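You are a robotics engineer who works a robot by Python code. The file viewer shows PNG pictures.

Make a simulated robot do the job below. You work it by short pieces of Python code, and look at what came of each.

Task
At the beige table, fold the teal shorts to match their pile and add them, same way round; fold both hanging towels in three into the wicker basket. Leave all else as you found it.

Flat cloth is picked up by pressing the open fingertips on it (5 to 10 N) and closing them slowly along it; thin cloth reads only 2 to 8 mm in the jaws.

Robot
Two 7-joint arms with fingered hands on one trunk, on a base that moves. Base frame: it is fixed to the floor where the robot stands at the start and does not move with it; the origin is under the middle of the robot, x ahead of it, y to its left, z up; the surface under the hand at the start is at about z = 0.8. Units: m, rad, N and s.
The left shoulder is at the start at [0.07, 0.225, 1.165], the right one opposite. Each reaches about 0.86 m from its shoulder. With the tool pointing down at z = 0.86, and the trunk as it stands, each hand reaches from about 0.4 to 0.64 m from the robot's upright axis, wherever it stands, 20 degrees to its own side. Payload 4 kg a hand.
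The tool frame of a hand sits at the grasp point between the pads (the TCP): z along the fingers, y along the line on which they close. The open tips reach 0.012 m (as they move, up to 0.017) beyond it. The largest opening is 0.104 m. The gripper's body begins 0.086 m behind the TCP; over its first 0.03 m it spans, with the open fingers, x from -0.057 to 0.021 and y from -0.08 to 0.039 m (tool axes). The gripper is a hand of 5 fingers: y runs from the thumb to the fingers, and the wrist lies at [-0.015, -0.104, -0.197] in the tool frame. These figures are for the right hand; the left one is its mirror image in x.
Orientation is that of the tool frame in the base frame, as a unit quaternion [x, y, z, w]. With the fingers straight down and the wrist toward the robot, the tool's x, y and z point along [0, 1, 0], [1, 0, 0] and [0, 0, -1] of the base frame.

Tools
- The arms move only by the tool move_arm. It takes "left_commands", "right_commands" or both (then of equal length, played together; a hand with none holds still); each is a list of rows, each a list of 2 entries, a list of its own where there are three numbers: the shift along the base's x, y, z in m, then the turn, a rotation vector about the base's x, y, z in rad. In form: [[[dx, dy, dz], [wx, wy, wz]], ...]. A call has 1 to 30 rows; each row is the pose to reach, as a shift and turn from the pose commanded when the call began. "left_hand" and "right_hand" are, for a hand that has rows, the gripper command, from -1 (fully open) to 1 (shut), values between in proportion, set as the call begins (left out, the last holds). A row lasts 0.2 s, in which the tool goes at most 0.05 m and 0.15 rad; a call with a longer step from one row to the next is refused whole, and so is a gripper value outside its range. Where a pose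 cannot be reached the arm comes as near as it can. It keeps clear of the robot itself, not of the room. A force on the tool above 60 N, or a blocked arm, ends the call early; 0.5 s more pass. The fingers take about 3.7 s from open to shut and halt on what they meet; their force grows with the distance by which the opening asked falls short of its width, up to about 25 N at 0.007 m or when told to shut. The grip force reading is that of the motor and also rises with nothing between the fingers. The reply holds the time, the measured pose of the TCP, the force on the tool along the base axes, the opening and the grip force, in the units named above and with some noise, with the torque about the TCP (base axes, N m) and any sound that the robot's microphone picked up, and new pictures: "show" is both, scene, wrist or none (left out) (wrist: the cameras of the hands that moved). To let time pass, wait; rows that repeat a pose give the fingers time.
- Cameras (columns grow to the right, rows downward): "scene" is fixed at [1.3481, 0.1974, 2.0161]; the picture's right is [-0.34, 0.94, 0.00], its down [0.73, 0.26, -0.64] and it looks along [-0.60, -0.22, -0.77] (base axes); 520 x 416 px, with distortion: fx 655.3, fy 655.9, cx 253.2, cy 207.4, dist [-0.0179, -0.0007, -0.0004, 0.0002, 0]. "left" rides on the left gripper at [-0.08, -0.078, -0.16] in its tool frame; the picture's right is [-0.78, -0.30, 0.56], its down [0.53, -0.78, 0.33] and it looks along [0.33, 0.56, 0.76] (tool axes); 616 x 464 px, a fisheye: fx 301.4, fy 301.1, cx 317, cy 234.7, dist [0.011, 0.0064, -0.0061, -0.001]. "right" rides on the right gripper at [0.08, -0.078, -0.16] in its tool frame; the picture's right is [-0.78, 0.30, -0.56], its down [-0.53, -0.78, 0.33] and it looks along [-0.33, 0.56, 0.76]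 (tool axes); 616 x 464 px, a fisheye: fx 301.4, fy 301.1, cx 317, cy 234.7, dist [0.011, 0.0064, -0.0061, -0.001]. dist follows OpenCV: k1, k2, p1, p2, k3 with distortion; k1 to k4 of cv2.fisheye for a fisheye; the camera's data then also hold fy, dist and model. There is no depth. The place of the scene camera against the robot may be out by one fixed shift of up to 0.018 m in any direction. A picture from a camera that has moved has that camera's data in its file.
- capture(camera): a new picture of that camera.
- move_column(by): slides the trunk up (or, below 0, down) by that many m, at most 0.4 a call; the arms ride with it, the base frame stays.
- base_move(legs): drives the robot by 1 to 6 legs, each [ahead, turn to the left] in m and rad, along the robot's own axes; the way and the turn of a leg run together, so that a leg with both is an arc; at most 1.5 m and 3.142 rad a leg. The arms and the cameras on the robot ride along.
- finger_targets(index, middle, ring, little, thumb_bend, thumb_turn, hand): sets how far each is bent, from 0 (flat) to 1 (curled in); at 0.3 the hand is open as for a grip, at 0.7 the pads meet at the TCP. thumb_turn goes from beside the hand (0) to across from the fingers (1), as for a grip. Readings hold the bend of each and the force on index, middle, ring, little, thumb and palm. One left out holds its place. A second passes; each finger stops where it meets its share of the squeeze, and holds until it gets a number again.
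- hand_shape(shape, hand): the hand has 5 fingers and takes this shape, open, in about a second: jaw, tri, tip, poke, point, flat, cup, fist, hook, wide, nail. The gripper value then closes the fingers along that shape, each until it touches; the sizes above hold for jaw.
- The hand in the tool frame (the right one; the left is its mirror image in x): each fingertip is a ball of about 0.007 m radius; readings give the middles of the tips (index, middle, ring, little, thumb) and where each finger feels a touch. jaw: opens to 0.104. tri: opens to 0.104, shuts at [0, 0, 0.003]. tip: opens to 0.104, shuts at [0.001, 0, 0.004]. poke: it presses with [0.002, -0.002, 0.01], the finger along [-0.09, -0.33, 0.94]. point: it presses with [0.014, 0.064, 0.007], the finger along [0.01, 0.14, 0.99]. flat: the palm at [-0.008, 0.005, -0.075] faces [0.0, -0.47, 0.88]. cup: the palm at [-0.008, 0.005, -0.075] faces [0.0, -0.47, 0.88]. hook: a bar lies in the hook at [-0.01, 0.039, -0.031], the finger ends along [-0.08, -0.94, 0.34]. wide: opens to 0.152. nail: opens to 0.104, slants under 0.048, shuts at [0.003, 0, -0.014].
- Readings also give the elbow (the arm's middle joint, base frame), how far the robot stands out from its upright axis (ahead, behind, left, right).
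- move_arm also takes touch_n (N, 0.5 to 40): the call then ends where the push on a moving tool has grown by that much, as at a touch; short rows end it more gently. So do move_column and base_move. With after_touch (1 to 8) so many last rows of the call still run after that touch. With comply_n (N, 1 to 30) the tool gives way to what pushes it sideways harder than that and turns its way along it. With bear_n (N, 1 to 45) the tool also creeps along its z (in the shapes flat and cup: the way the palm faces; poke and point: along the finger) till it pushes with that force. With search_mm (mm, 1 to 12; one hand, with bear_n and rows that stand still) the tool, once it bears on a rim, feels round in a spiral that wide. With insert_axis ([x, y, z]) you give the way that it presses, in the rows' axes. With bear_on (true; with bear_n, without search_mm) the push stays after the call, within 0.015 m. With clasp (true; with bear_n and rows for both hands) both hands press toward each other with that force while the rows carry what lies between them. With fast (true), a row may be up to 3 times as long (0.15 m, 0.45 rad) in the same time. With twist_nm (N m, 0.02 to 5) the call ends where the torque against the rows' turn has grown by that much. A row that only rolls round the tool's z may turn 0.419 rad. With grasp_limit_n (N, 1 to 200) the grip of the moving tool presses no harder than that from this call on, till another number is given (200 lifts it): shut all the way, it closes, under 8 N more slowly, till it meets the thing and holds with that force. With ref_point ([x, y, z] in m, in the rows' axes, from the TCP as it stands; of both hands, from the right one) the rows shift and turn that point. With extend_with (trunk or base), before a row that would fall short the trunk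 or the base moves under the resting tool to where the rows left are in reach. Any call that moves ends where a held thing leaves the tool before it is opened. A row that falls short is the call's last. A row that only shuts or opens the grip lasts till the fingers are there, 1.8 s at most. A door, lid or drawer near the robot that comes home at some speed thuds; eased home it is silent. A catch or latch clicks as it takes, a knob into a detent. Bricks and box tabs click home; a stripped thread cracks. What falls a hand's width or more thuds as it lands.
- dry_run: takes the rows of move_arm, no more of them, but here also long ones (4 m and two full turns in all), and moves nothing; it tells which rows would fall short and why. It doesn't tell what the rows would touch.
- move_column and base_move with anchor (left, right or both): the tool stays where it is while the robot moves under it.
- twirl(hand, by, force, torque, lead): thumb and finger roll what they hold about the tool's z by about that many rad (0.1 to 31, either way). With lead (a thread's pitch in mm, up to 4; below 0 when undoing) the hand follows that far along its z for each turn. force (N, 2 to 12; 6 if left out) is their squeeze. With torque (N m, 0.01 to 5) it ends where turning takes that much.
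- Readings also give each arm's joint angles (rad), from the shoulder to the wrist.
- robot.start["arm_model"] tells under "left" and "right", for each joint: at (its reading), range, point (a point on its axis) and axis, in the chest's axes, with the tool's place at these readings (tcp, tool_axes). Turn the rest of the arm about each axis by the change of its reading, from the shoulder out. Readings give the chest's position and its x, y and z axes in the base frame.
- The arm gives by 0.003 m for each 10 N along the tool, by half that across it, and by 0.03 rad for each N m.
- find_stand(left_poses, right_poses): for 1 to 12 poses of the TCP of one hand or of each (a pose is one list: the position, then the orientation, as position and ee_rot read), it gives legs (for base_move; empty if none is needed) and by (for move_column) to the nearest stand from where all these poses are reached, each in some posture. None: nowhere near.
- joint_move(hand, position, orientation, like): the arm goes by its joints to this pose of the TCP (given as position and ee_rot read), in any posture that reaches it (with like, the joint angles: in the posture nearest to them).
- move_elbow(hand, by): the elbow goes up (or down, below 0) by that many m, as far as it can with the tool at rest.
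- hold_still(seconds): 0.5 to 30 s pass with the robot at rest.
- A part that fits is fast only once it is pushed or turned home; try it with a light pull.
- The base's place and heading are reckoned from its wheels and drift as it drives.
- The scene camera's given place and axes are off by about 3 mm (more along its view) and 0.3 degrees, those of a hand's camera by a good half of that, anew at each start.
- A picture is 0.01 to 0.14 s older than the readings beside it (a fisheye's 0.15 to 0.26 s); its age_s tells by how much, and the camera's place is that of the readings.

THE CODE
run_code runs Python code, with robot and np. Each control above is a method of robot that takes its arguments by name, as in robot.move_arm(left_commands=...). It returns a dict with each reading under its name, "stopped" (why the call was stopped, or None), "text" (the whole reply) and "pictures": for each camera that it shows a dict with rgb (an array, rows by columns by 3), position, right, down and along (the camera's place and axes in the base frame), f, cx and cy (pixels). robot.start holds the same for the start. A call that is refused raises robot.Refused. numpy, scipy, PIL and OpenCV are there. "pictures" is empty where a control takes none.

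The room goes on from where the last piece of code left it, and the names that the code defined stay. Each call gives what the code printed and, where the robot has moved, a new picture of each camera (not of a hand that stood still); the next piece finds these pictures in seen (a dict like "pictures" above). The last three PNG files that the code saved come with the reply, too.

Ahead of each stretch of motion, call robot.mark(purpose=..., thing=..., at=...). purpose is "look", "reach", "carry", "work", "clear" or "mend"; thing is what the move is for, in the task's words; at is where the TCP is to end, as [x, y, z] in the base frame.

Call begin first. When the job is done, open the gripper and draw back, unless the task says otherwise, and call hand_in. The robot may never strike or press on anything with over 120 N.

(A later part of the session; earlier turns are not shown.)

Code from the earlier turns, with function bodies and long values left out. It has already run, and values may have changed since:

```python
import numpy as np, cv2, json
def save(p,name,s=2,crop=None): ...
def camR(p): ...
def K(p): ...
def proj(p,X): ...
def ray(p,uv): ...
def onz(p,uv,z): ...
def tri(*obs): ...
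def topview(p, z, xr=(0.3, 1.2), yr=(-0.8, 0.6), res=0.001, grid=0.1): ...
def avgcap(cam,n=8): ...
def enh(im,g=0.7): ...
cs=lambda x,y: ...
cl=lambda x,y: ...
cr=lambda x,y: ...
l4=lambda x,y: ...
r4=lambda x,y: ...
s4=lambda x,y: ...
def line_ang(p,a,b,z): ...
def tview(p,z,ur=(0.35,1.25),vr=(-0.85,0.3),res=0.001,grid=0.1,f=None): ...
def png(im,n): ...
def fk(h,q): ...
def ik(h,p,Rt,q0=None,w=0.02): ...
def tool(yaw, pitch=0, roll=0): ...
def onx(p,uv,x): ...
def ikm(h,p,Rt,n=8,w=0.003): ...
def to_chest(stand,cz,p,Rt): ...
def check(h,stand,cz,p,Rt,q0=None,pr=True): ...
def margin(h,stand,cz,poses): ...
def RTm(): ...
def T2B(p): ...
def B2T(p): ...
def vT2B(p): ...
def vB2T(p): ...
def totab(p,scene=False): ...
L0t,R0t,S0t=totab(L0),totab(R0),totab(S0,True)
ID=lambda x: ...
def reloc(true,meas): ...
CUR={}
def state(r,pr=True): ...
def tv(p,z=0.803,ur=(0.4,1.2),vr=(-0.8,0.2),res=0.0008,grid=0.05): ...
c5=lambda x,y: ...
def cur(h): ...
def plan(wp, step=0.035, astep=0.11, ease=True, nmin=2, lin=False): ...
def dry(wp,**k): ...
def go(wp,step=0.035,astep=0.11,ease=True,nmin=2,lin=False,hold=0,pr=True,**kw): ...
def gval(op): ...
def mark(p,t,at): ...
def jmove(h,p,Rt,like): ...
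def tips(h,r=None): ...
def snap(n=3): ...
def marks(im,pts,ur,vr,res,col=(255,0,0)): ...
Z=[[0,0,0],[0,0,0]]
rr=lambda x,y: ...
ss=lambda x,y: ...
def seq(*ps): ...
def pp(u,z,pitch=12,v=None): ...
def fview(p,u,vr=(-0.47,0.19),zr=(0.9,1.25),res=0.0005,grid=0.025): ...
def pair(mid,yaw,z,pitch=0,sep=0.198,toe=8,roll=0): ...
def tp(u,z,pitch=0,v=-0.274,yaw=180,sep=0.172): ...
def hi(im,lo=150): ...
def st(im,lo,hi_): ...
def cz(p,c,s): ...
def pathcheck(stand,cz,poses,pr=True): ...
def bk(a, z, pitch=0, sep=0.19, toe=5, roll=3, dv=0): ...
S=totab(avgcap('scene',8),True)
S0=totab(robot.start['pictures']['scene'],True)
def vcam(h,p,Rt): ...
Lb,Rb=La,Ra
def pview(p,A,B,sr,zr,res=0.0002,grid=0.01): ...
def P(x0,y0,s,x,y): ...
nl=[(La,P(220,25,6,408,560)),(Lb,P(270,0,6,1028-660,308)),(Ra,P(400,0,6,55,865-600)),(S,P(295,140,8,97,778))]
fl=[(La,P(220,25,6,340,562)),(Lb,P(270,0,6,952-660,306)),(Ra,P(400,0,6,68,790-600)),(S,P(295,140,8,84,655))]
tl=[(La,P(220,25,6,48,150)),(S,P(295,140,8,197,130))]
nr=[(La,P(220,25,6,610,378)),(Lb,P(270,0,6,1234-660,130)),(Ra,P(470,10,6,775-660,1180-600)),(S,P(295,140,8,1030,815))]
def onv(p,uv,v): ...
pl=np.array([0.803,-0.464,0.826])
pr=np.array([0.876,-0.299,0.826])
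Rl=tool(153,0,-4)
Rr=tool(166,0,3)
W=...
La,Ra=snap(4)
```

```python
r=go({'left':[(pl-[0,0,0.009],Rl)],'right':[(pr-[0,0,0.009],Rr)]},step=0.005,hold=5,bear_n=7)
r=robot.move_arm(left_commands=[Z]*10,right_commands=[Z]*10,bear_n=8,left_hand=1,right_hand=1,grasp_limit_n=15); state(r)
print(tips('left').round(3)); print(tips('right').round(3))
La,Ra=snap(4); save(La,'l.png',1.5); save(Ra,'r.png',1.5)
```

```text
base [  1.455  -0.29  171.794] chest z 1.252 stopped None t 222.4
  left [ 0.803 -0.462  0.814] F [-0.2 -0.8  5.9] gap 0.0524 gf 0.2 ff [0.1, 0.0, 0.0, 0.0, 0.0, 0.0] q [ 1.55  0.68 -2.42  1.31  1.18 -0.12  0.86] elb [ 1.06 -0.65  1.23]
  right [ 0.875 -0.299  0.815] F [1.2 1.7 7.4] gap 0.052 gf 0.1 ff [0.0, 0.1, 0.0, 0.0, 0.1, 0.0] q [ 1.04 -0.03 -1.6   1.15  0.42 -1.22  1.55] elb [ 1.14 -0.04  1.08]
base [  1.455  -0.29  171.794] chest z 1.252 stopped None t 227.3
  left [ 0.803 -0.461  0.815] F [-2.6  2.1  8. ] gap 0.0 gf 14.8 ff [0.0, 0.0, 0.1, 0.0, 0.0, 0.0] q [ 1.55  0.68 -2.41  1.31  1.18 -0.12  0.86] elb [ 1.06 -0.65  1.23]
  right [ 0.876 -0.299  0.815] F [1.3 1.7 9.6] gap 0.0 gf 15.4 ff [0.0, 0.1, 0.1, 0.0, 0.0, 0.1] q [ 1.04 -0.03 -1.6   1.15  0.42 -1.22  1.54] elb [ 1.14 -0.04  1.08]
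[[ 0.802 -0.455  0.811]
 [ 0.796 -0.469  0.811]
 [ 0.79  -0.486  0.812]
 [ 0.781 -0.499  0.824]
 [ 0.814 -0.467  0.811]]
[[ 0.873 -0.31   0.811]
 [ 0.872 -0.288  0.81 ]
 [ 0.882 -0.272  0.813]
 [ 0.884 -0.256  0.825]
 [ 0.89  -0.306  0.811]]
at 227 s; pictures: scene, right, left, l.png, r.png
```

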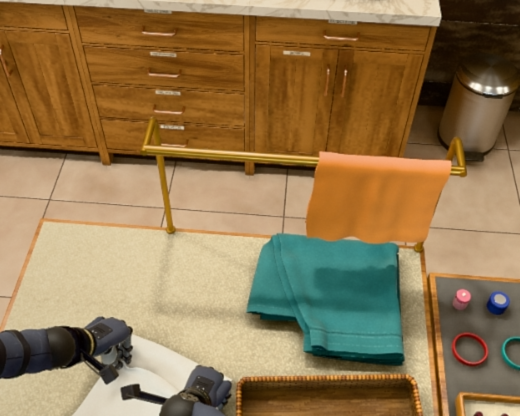

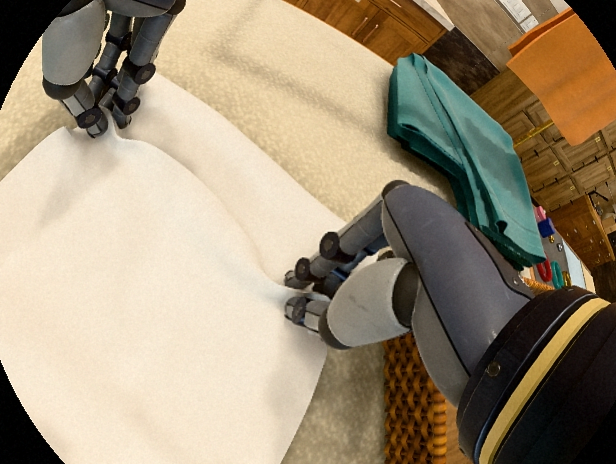

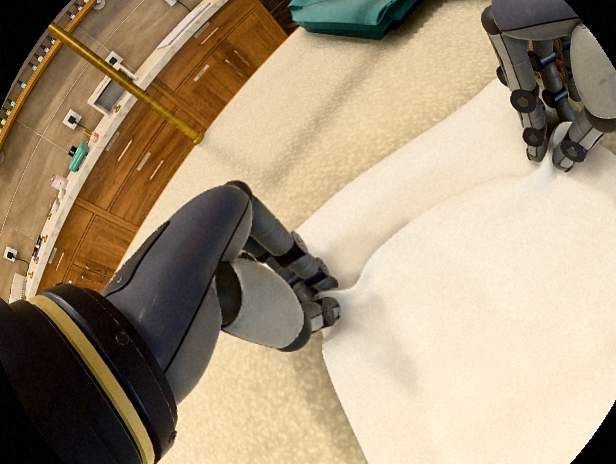

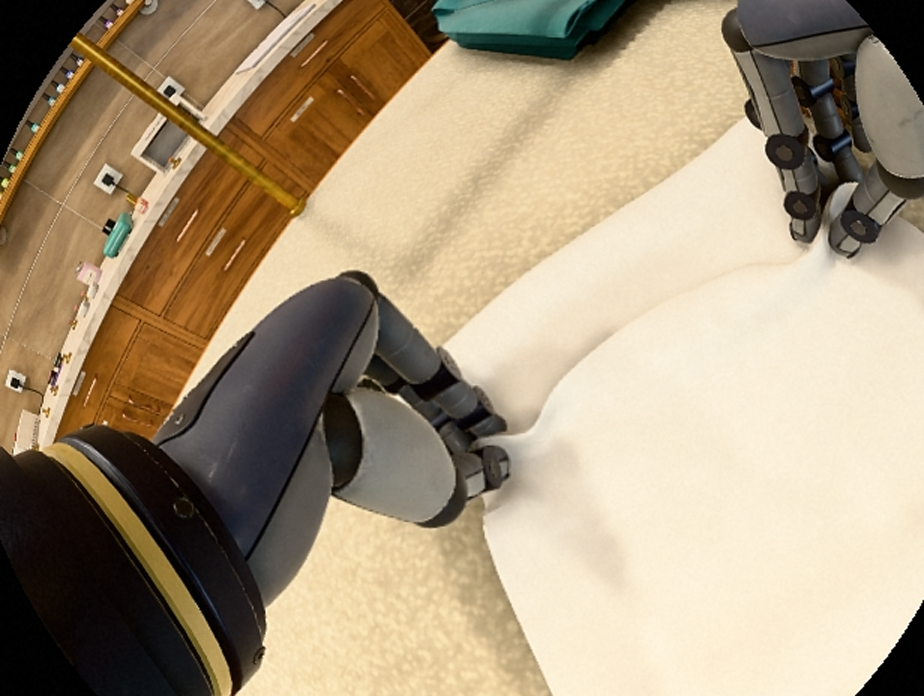

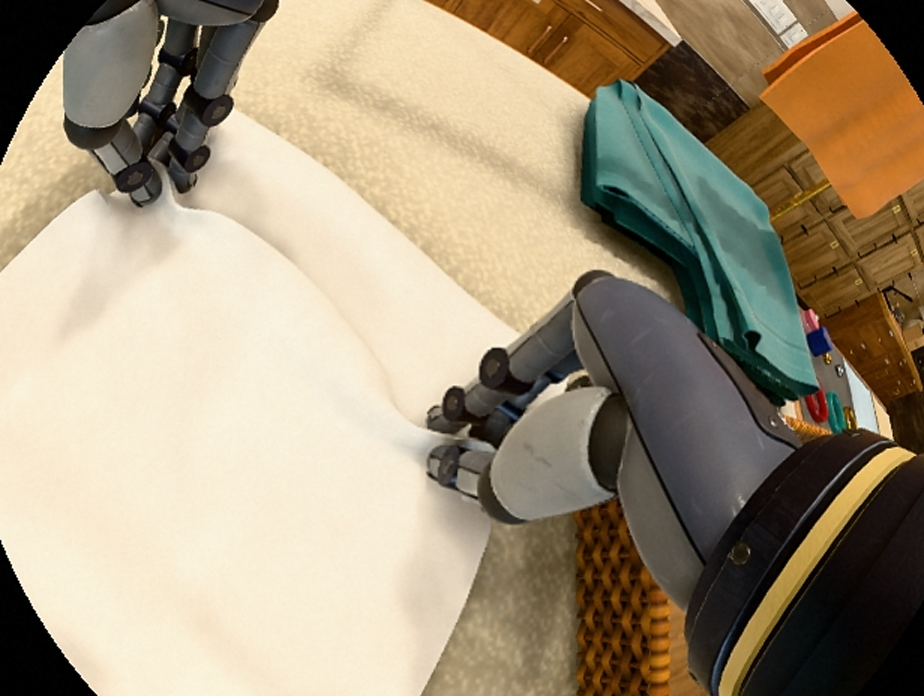

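```python
def pq(mid,yaw,z,pitch=0,sep=0.179,toe=6.5,roll=3.5): return pair(mid,yaw,z,pitch,sep,toe,roll)
Lp,LR=cur('left'); Rp,RR=cur('right'); print(np.linalg.norm(Lp-Rp),(Lp+Rp)/2,np.degrees(np.arctan2(*(Rp-Lp)[[1,0]]))+90)
W=seq({'left':(Lp+[0,0,0.04],LR),'right':(Rp+[0,0,0.04],RR)},pq((0.845,-0.385),159,0.99,6),pq((0.85,-0.385),163,1.155,16))
dry(W)
mark('carry','white towel',W['right'][-1][0])
r=go(W,step=0.022,hold=4)
La,Ra=snap(8); S=totab(avgcap('scene',6),True); save(La,'l.png',2); save(Ra,'r.png',2); save(S,'s.png',4,(20,230,300,416))
```

```text
0.17794822280652314 [ 0.839 -0.38   0.815] 155.67560544896935
12 rows: every row is in reach
base [  1.455  -0.29  171.794] chest z 1.250 stopped None t 231.9
  left [ 0.825 -0.473  1.15 ] F [-3.   1.5 -1.3] gap 0.0 gf 15.0 ff [0.0, 0.0, 0.0, 0.1, 0.0, 0.0] q [ 2.08  1.16 -2.    1.88  1.34 -0.71  0.62] elb [ 1.18 -0.77  1.31]
  right [ 0.876 -0.3    1.149] F [0.4 0.4 0.4] gap 0.0 gf 14.9 ff [0.0, 0.0, 0.0, 0.1, 0.0, 0.1] q [ 1.51  0.05 -1.32  1.64  0.59 -1.71  1.44] elb [ 1.09 -0.01  1.23]
at 234 s; pictures: scene, right, left, l.png, r.png, s.png
```

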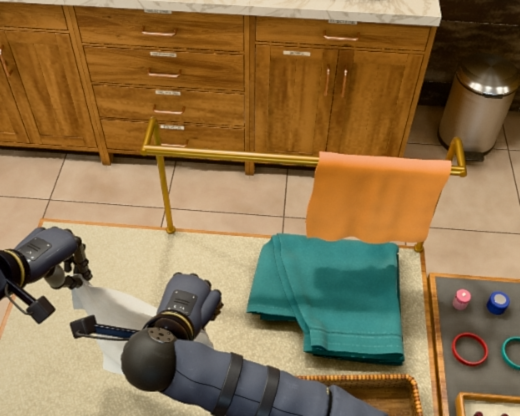

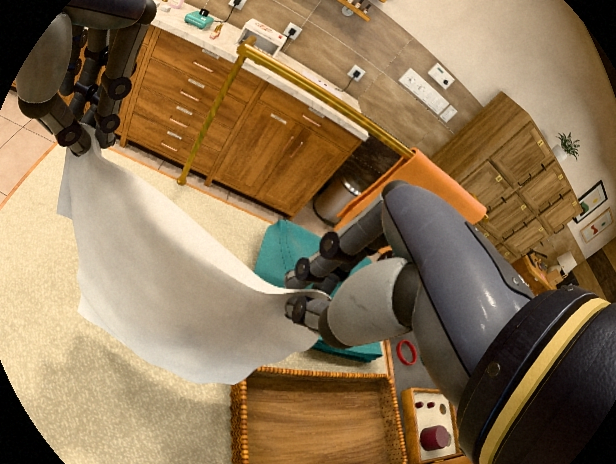

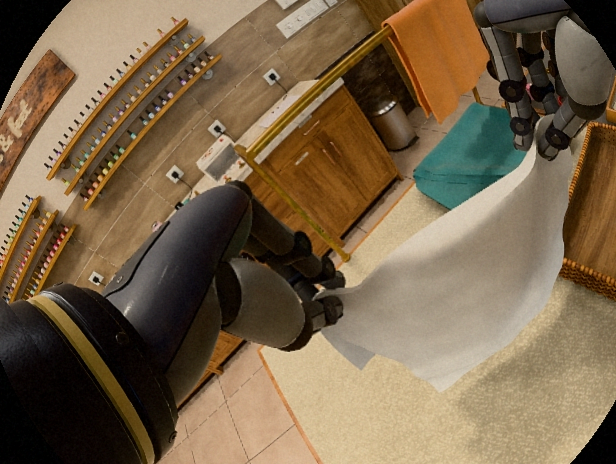

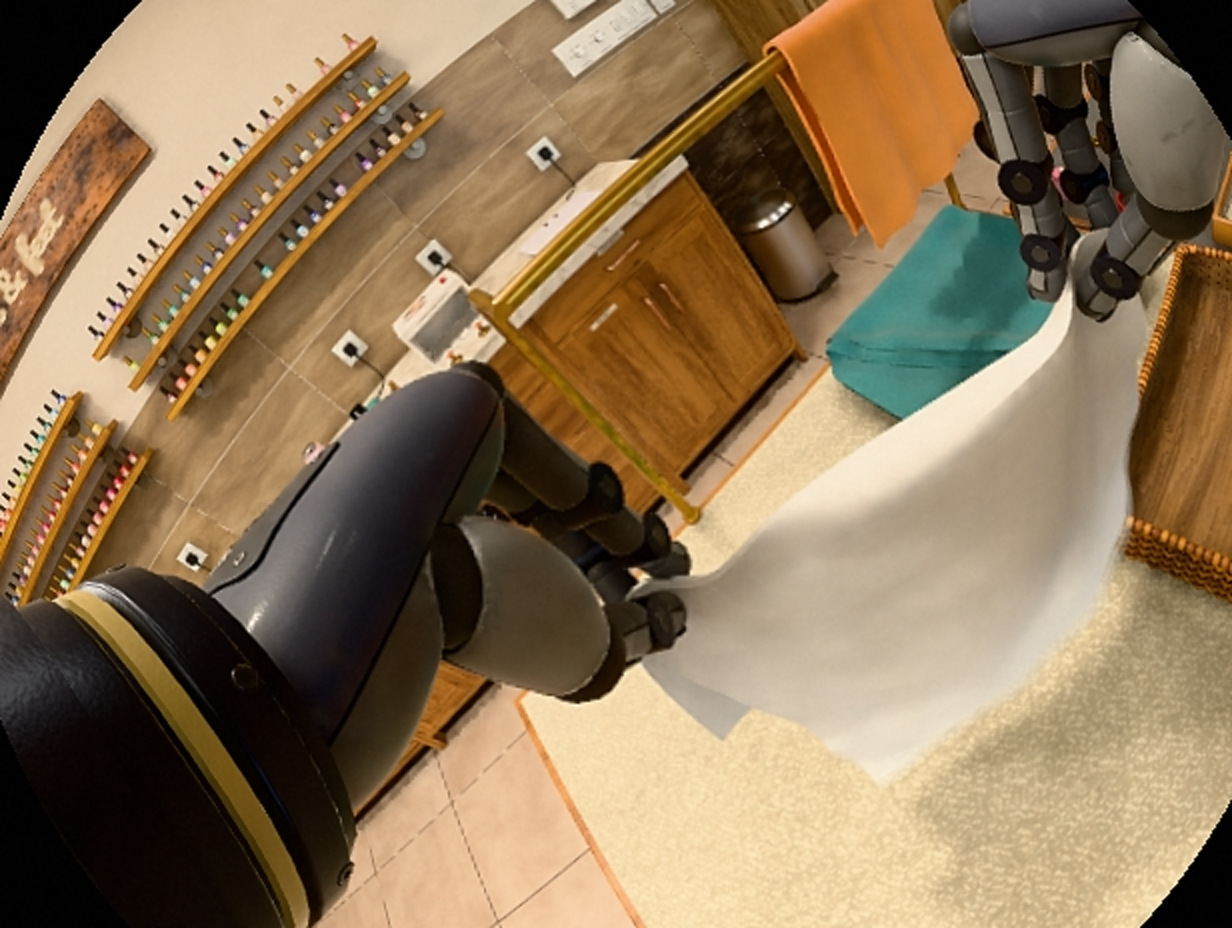

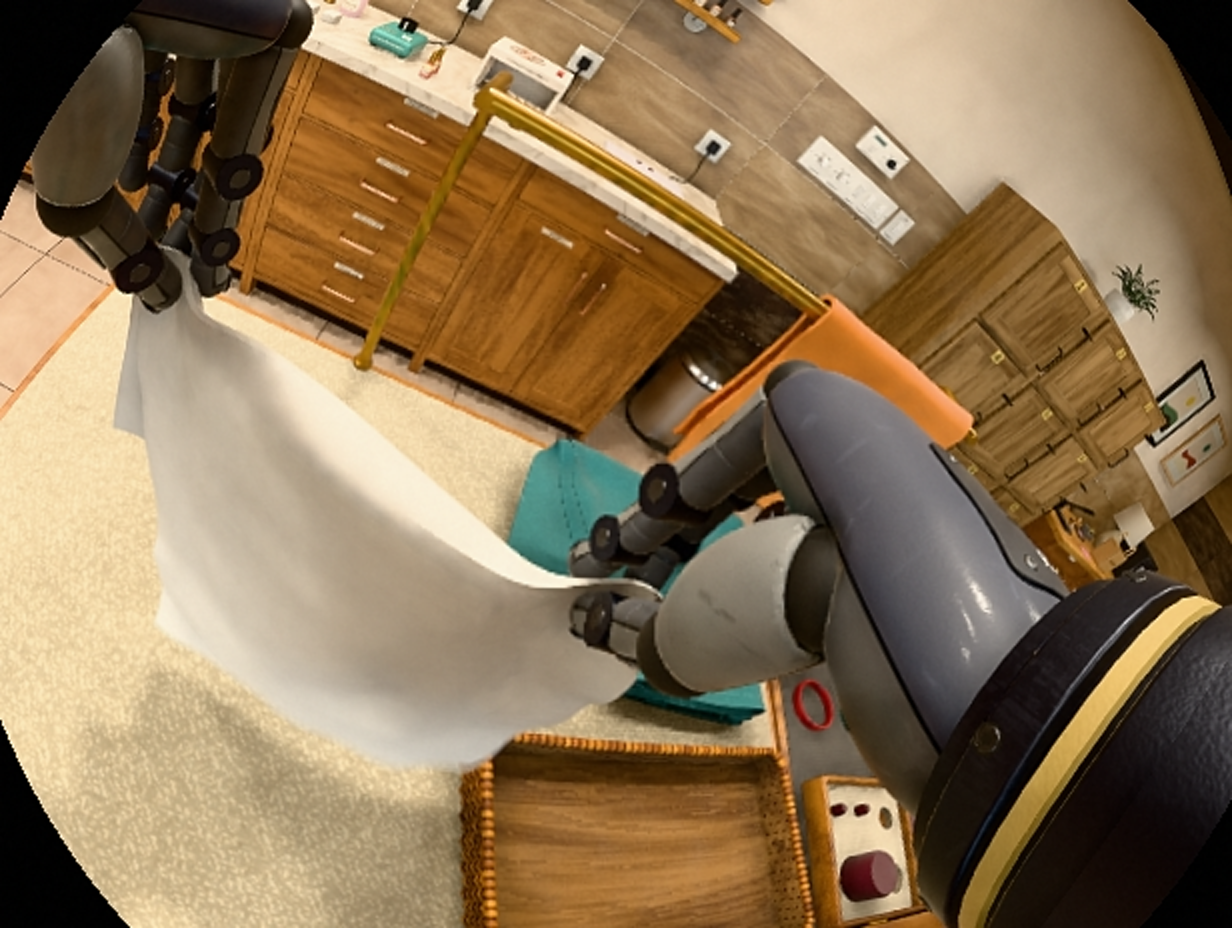

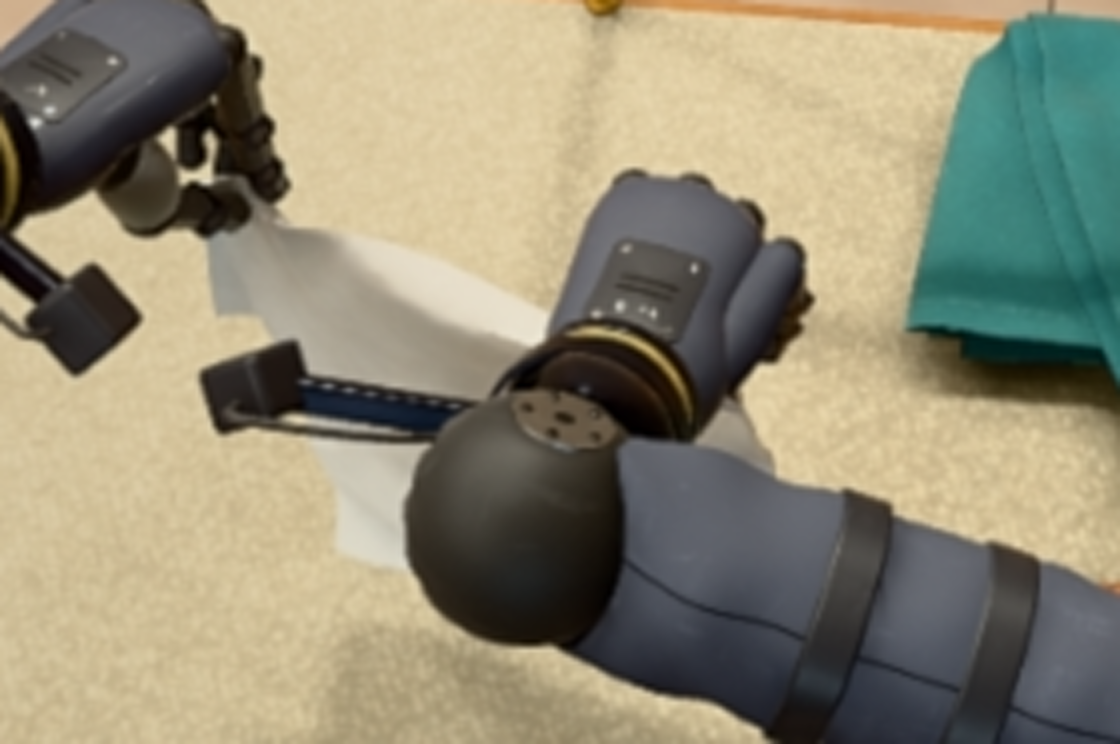

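```python
La,Ra=snap(8); S=totab(avgcap('scene',6),True)
png(np.hstack([cz(La,(320,300,480,410),5),cz(La,(480,200,616,310),5)]),'a.png')
png(np.hstack([cz(Ra,(40,190,140,340),5),cz(Ra,(170,280,340,430),5)]),'b.png')
png(cz(S,(60,280,140,385),8),'c.png')
```

```text
at 234 s; pictures: a.png, b.png, c.png
```

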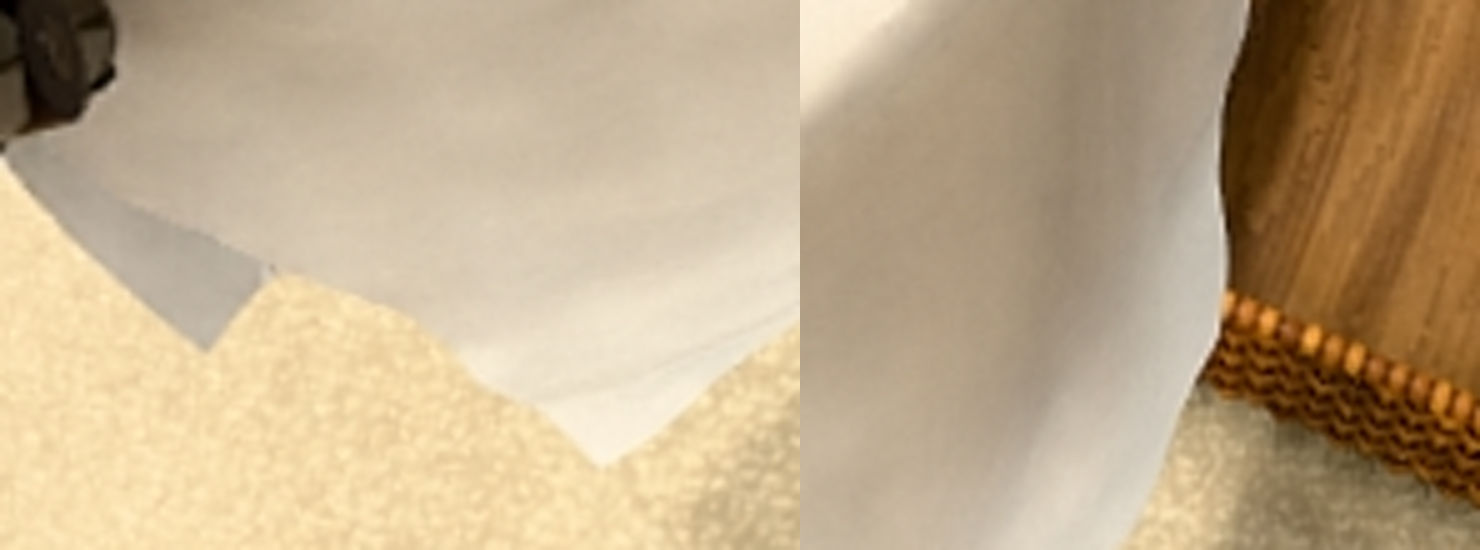

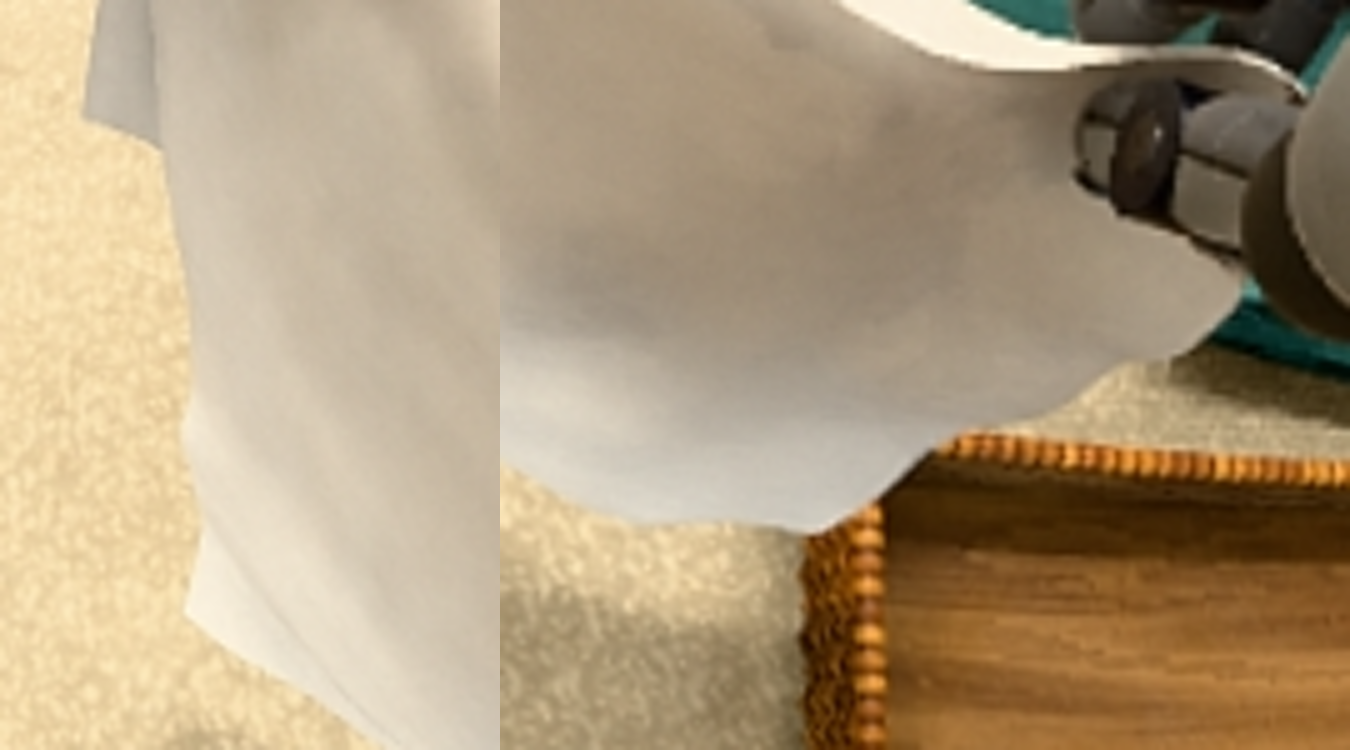

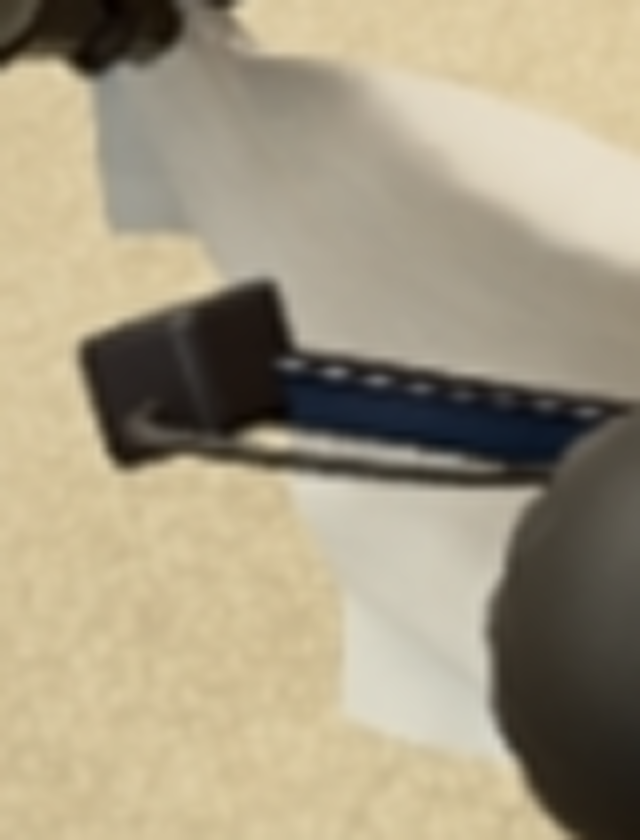

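```python
cs=[(La,P(320,300,5,207,354)),(Ra,P(40,190,5,84,117)),(S,P(60,280,8,112,232))]
cl=[(La,P(320,300,5,605,468)),(Ra,P(40,190,5,186,613)),(S,P(60,280,8,345,715))]
print('short left',tri(*cs),tri(*cs[:2])); print('long left',tri(*cl),tri(*cl[:2]))
print('long right',tri((La,P(480,200,5,1226-800,320)),(Ra,P(170,280,5,815-500,534))))
print('crease left',tri((La,P(320,300,5,535,405)),(Ra,P(40,190,5,202,520)),(S,P(60,280,8,343,592))))
print('bulge left',tri((La,P(320,300,5,472,375)),(Ra,P(40,190,5,182,440))))
print('apex r',tri((La,(547,114)),(Ra,(318,290))))
print(tips('left').round(3),tips('right').round(3))
print('foot',tri((La,(346,257)),(Ra,(181.5,181))))
```

```text
short left (array([ 0.816, -0.514,  1.025]), array([0.001, 0.001, 0.001])) (array([ 0.816, -0.514,  1.026]), array([0., 0.]))
long left (array([ 0.838, -0.49 ,  0.839]), array([0.   , 0.001, 0.001])) (array([ 0.84 , -0.489,  0.846]), array([0., 0.]))
long right (array([ 0.887, -0.26 ,  0.909]), array([0.001, 0.001]))
crease left (array([ 0.82 , -0.489,  0.869]), array([0.002, 0.001, 0.001]))
bulge left (array([ 0.822, -0.49 ,  0.924]), array([0.003, 0.003]))
apex r (array([ 0.889, -0.307,  1.169]), array([0., 0.]))
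[[ 0.825 -0.465  1.147]
 [ 0.819 -0.482  1.146]
 [ 0.813 -0.498  1.148]
 [ 0.808 -0.513  1.159]
 [ 0.836 -0.477  1.143]] [[ 0.872 -0.311  1.147]
 [ 0.87  -0.289  1.145]
 [ 0.881 -0.273  1.148]
 [ 0.886 -0.258  1.158]
 [ 0.888 -0.306  1.142]]
foot (array([ 0.468, -0.424,  0.81 ]), array([0.001, 0.001]))
at 234 s; pictures: none, as the robot has not moved
```

```python
def clothmask(p):
    hsv=cv2.cvtColor(p['rgb'],cv2.COLOR_RGB2HSV)
    return hsv
hl=clothmask(La); hr=clothmask(Ra)
png(np.hstack([cv2.resize(255-np.clip(hl[200:410,400:616,1].astype(int)*3,0,255).astype(np.uint8),None,fx=4,fy=4,interpolation=cv2.INTER_CUBIC),cv2.resize(255-np.clip(hr[220:430,60:340,1].astype(int)*3,0,255).astype(np.uint8),None,fx=4,fy=4,interpolation=cv2.INTER_CUBIC)]),'a.png')
A=(0.838,-0.49);B=(0.895,-0.26)
png(np.hstack([pview(La,A,B,(-0.05,0.29),(0.78,1.19),0.0005,0.02),pview(Ra,A,B,(-0.05,0.29),(0.78,1.19),0.0005,0.02)]),'b.png')
```

```text
at 234 s; pictures: a.png, b.png
```

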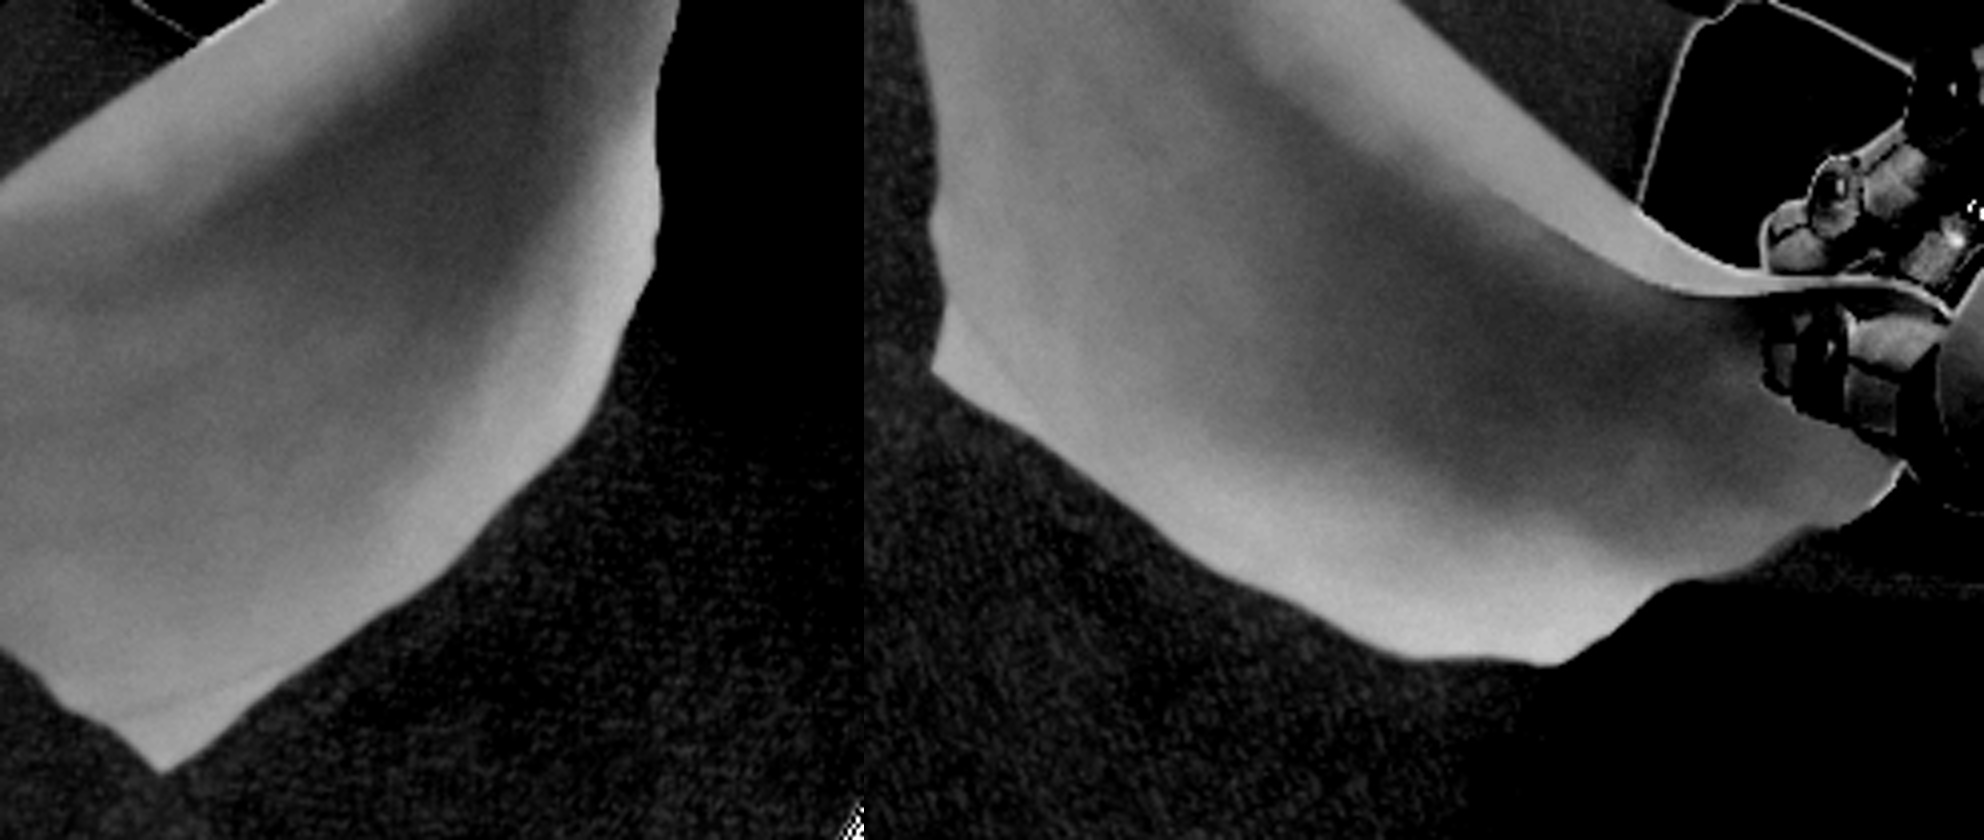

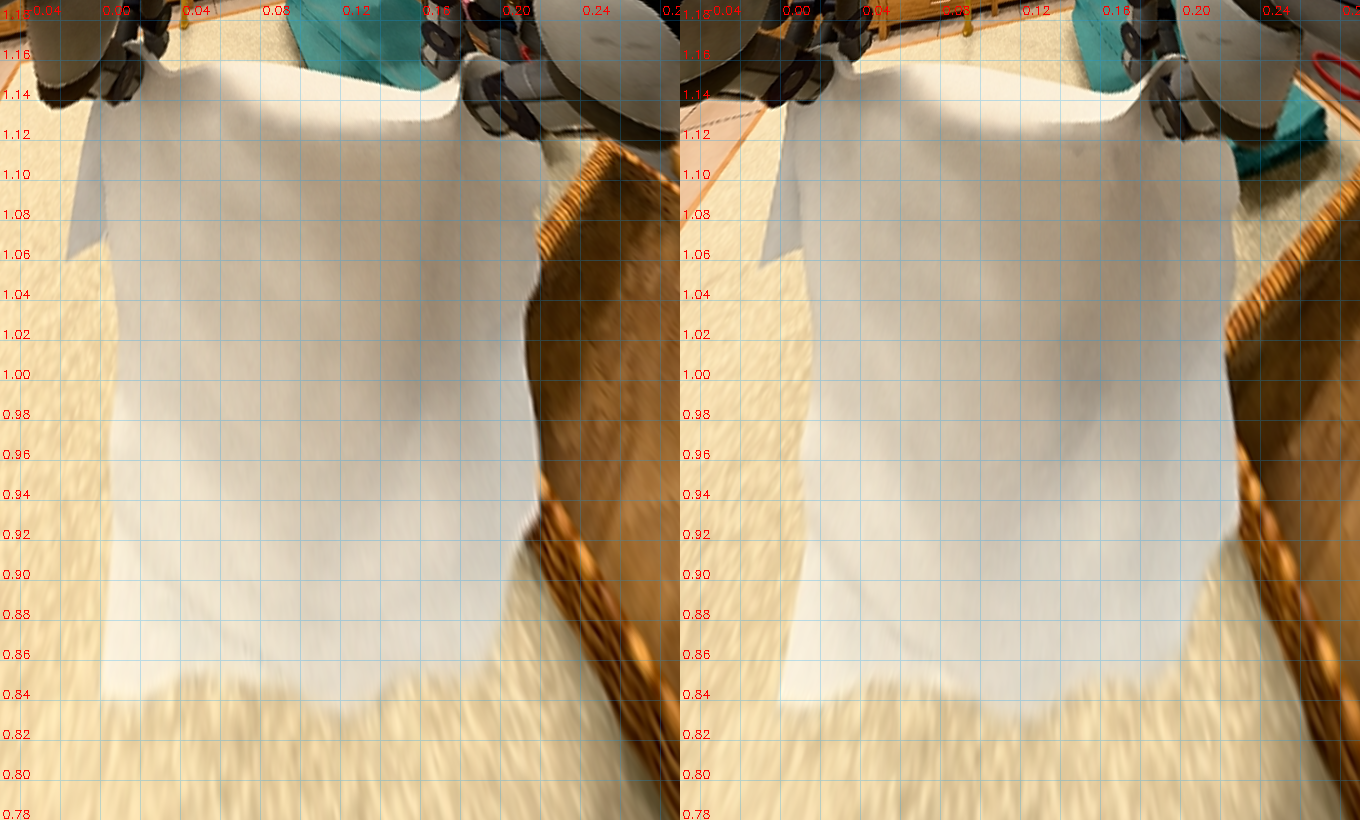

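```python
ur=(0.78,1.08); vr=(-0.26,0.16); res=0.0007
png(np.vstack([np.hstack([tv(La,0.853,ur,vr,res,0.02*2),tv(Ra,0.853,ur,vr,res,0.04)]),np.hstack([tv(Rb,0.853,ur,vr,res,0.04),tv(Ra,0.807,ur,vr,res,0.04)])]),'a.png')
def patch(p,z,ur,vr,res=0.001):
    U,V=np.meshgrid(np.arange(ur[0],ur[1],res),np.arange(vr[0],vr[1],res),indexing='ij')
    uv=proj(p,np.stack([U,V,np.full_like(U,z)],-1)).astype(np.float32)
    g=cv2.remap(p['rgb'],uv[...,0],uv[...,1],cv2.INTER_CUBIC).astype(np.float32).mean(2)
    g=cv2.GaussianBlur(g,(0,0),1.5)-cv2.GaussianBlur(g,(0,0),8); return (g-g.mean())/g.std()
for z in np.arange(0.795,0.83,0.003):
    print(round(z,3),round(float((patch(Ra,z,(0.86,0.90),(-0.17,0.02))*patch(S,z,(0.86,0.90),(-0.17,0.02))).mean()),3),round(float((patch(Ra,z,(0.87,0.95),(-0.19,-0.12))*patch(La,z,(0.87,0.95),(-0.19,-0.12))).mean()),3))
```

```text
0.795 -0.136 0.396
0.798 -0.132 0.436
0.801 -0.142 0.463
0.804 -0.162 0.481
0.807 -0.193 0.483
0.81 -0.23 0.475
0.813 -0.273 0.466
0.816 -0.318 0.461
0.819 -0.361 0.454
0.822 -0.394 0.443
0.825 -0.406 0.43
0.828 -0.397 0.415
at 234 s; pictures: a.png
```

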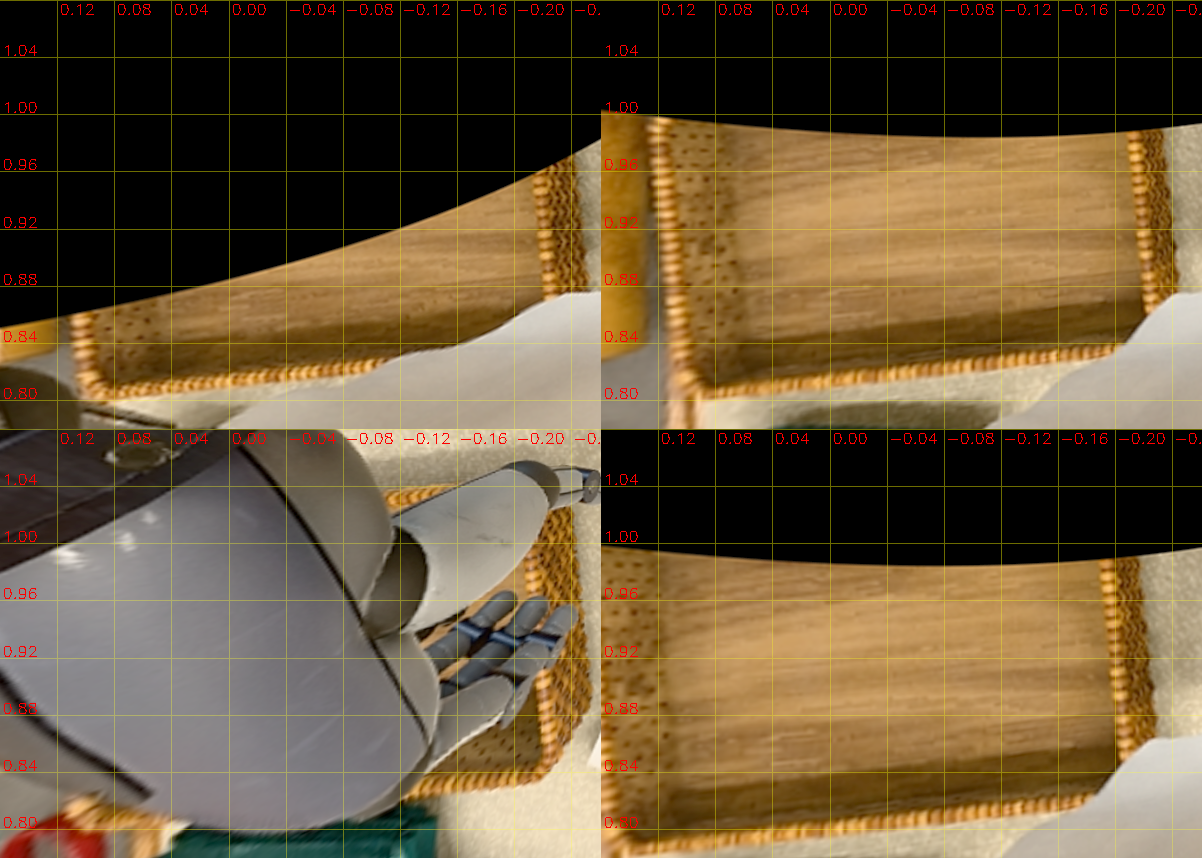

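```python
BC=np.array([0.921,-0.053]); BA=np.array([np.cos(np.radians(5.7)),np.sin(np.radians(5.7))]); BB=np.array([-BA[1],BA[0]])
def bk(a,z,pitch=0,sep=0.185,toe=5,roll=3.5,dv=-0.004,yaw=185.7):
    return pair(BC+a*BA+dv*BB,yaw,z,pitch,sep,toe,roll)
def rel(p): p=np.array(p); return np.round([(p[:2]-BC)@BA,(p[:2]-BC)@BB,p[2]],3)
carry=[pq((0.852,-0.35),166,1.185,16,0.183,5.5),pq((0.86,-0.18),178,1.195,16,0.185,5),bk(-0.056,1.19,14)]
ph1=[bk(-0.058,1.135,13),bk(0.088,0.958,5)]
ph2=[bk(-0.047,0.842,-8)]
for n,ps in(('carry',carry),('1',carry+ph1),('2',carry+ph1+ph2)):
    print(n); dry(seq(*ps),step=0.05,astep=0.15,lin=True)
pathcheck(CUR['stand'],1.25,carry[-1:]+ph1+ph2)
```

```text
carry
8 rows: every row is in reach
1
15 rows: every row is in reach
2
19 rows: every row is in reach
left [ 0.87 -0.15  1.19] err 0.000 0.00 q [ 2.13  0.11 -1.9   1.61  1.21 -1.31  1.75] marg 0.51 j2 elbow [0.35 0.24 1.42]
left [ 0.87 -0.15  1.14] err 0.000 0.00 q [ 2.04  0.1  -1.96  1.63  1.13 -1.27  1.83] marg 0.50 j2 elbow [0.37 0.24 1.39]
left [ 1.02 -0.14  0.96] err 0.000 0.00 q [ 1.77 -0.08 -2.07  1.87  0.94 -1.4   2.31] marg 0.32 j2 elbow [0.39 0.18 1.3 ]
left [ 0.88 -0.15  0.84] err 0.000 0.00 q [ 1.48 -0.01 -2.12  1.23  1.07 -0.96  1.75] marg 0.39 j2 elbow [0.4  0.21 1.21]
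right [0.86 0.03 1.19] err 0.000 0.00 q [ 1.33  0.89 -0.9   1.69  1.19 -1.21  0.39] marg 0.80 j6 elbow [ 0.29 -0.47  1.21]
right [0.85 0.03 1.14] err 0.000 0.00 q [ 1.23  0.9  -0.94  1.71  1.14 -1.12  0.4 ] marg 0.81 j4 elbow [ 0.28 -0.47  1.19]
right [1.   0.04 0.96] err 0.000 0.00 q [ 0.83  1.27 -1.09  2.09  0.92 -0.81  0.63] marg 0.42 j4 elbow [ 0.16 -0.53  1.18]
right [0.87 0.03 0.84] err 0.000 0.00 q [ 0.97  0.69 -1.19  1.28  1.09 -0.91  0.25] marg 1.09 j2 elbow [ 0.29 -0.42  1.11]
at 234 s; pictures: scene
```

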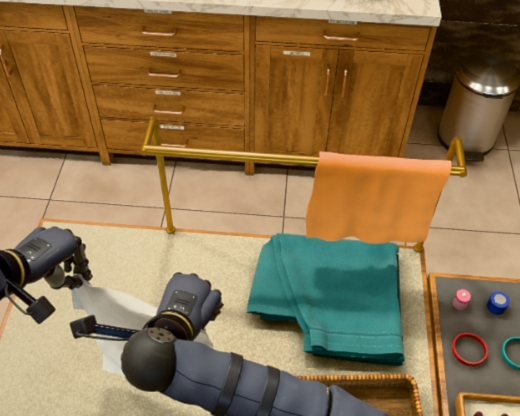

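```python
W=seq(*carry[:2],bk(-0.05,1.188,14,dv=-0.012),bk(-0.054,1.14,13))
mark('carry','white towel',W['right'][-1][0])
r=go(W,step=0.018,hold=3)
La,Ra=snap(6); S=totab(avgcap('scene',6),True); save(La,'l.png',2); save(Ra,'r.png',2); save(S,'s.png',4,(200,260,480,416))
```

```text
base [  1.455  -0.29  171.794] chest z 1.250 stopped None t 239.9
  left [ 0.877 -0.154  1.139] F [-1.2  0.5  0.4] gap 0.0 gf 15.0 ff [0.0, 0.0, 0.1, 0.1, 0.0, 0.1] q [ 2.    0.13 -1.9   1.65  1.09 -1.33  1.81] elb [ 1.05 -0.48  1.38]
  right [0.859 0.03  1.139] F [1.1 0.8 0.9] gap 0.0 gf 14.6 ff [0.0, 0.0, 0.1, 0.0, 0.0, 0.0] q [ 1.32  0.93 -1.05  1.71  1.18 -1.07  0.43] elb [1.25 0.23 1.21]
at 241 s; pictures: scene, right, left, l.png, r.png, s.png
```

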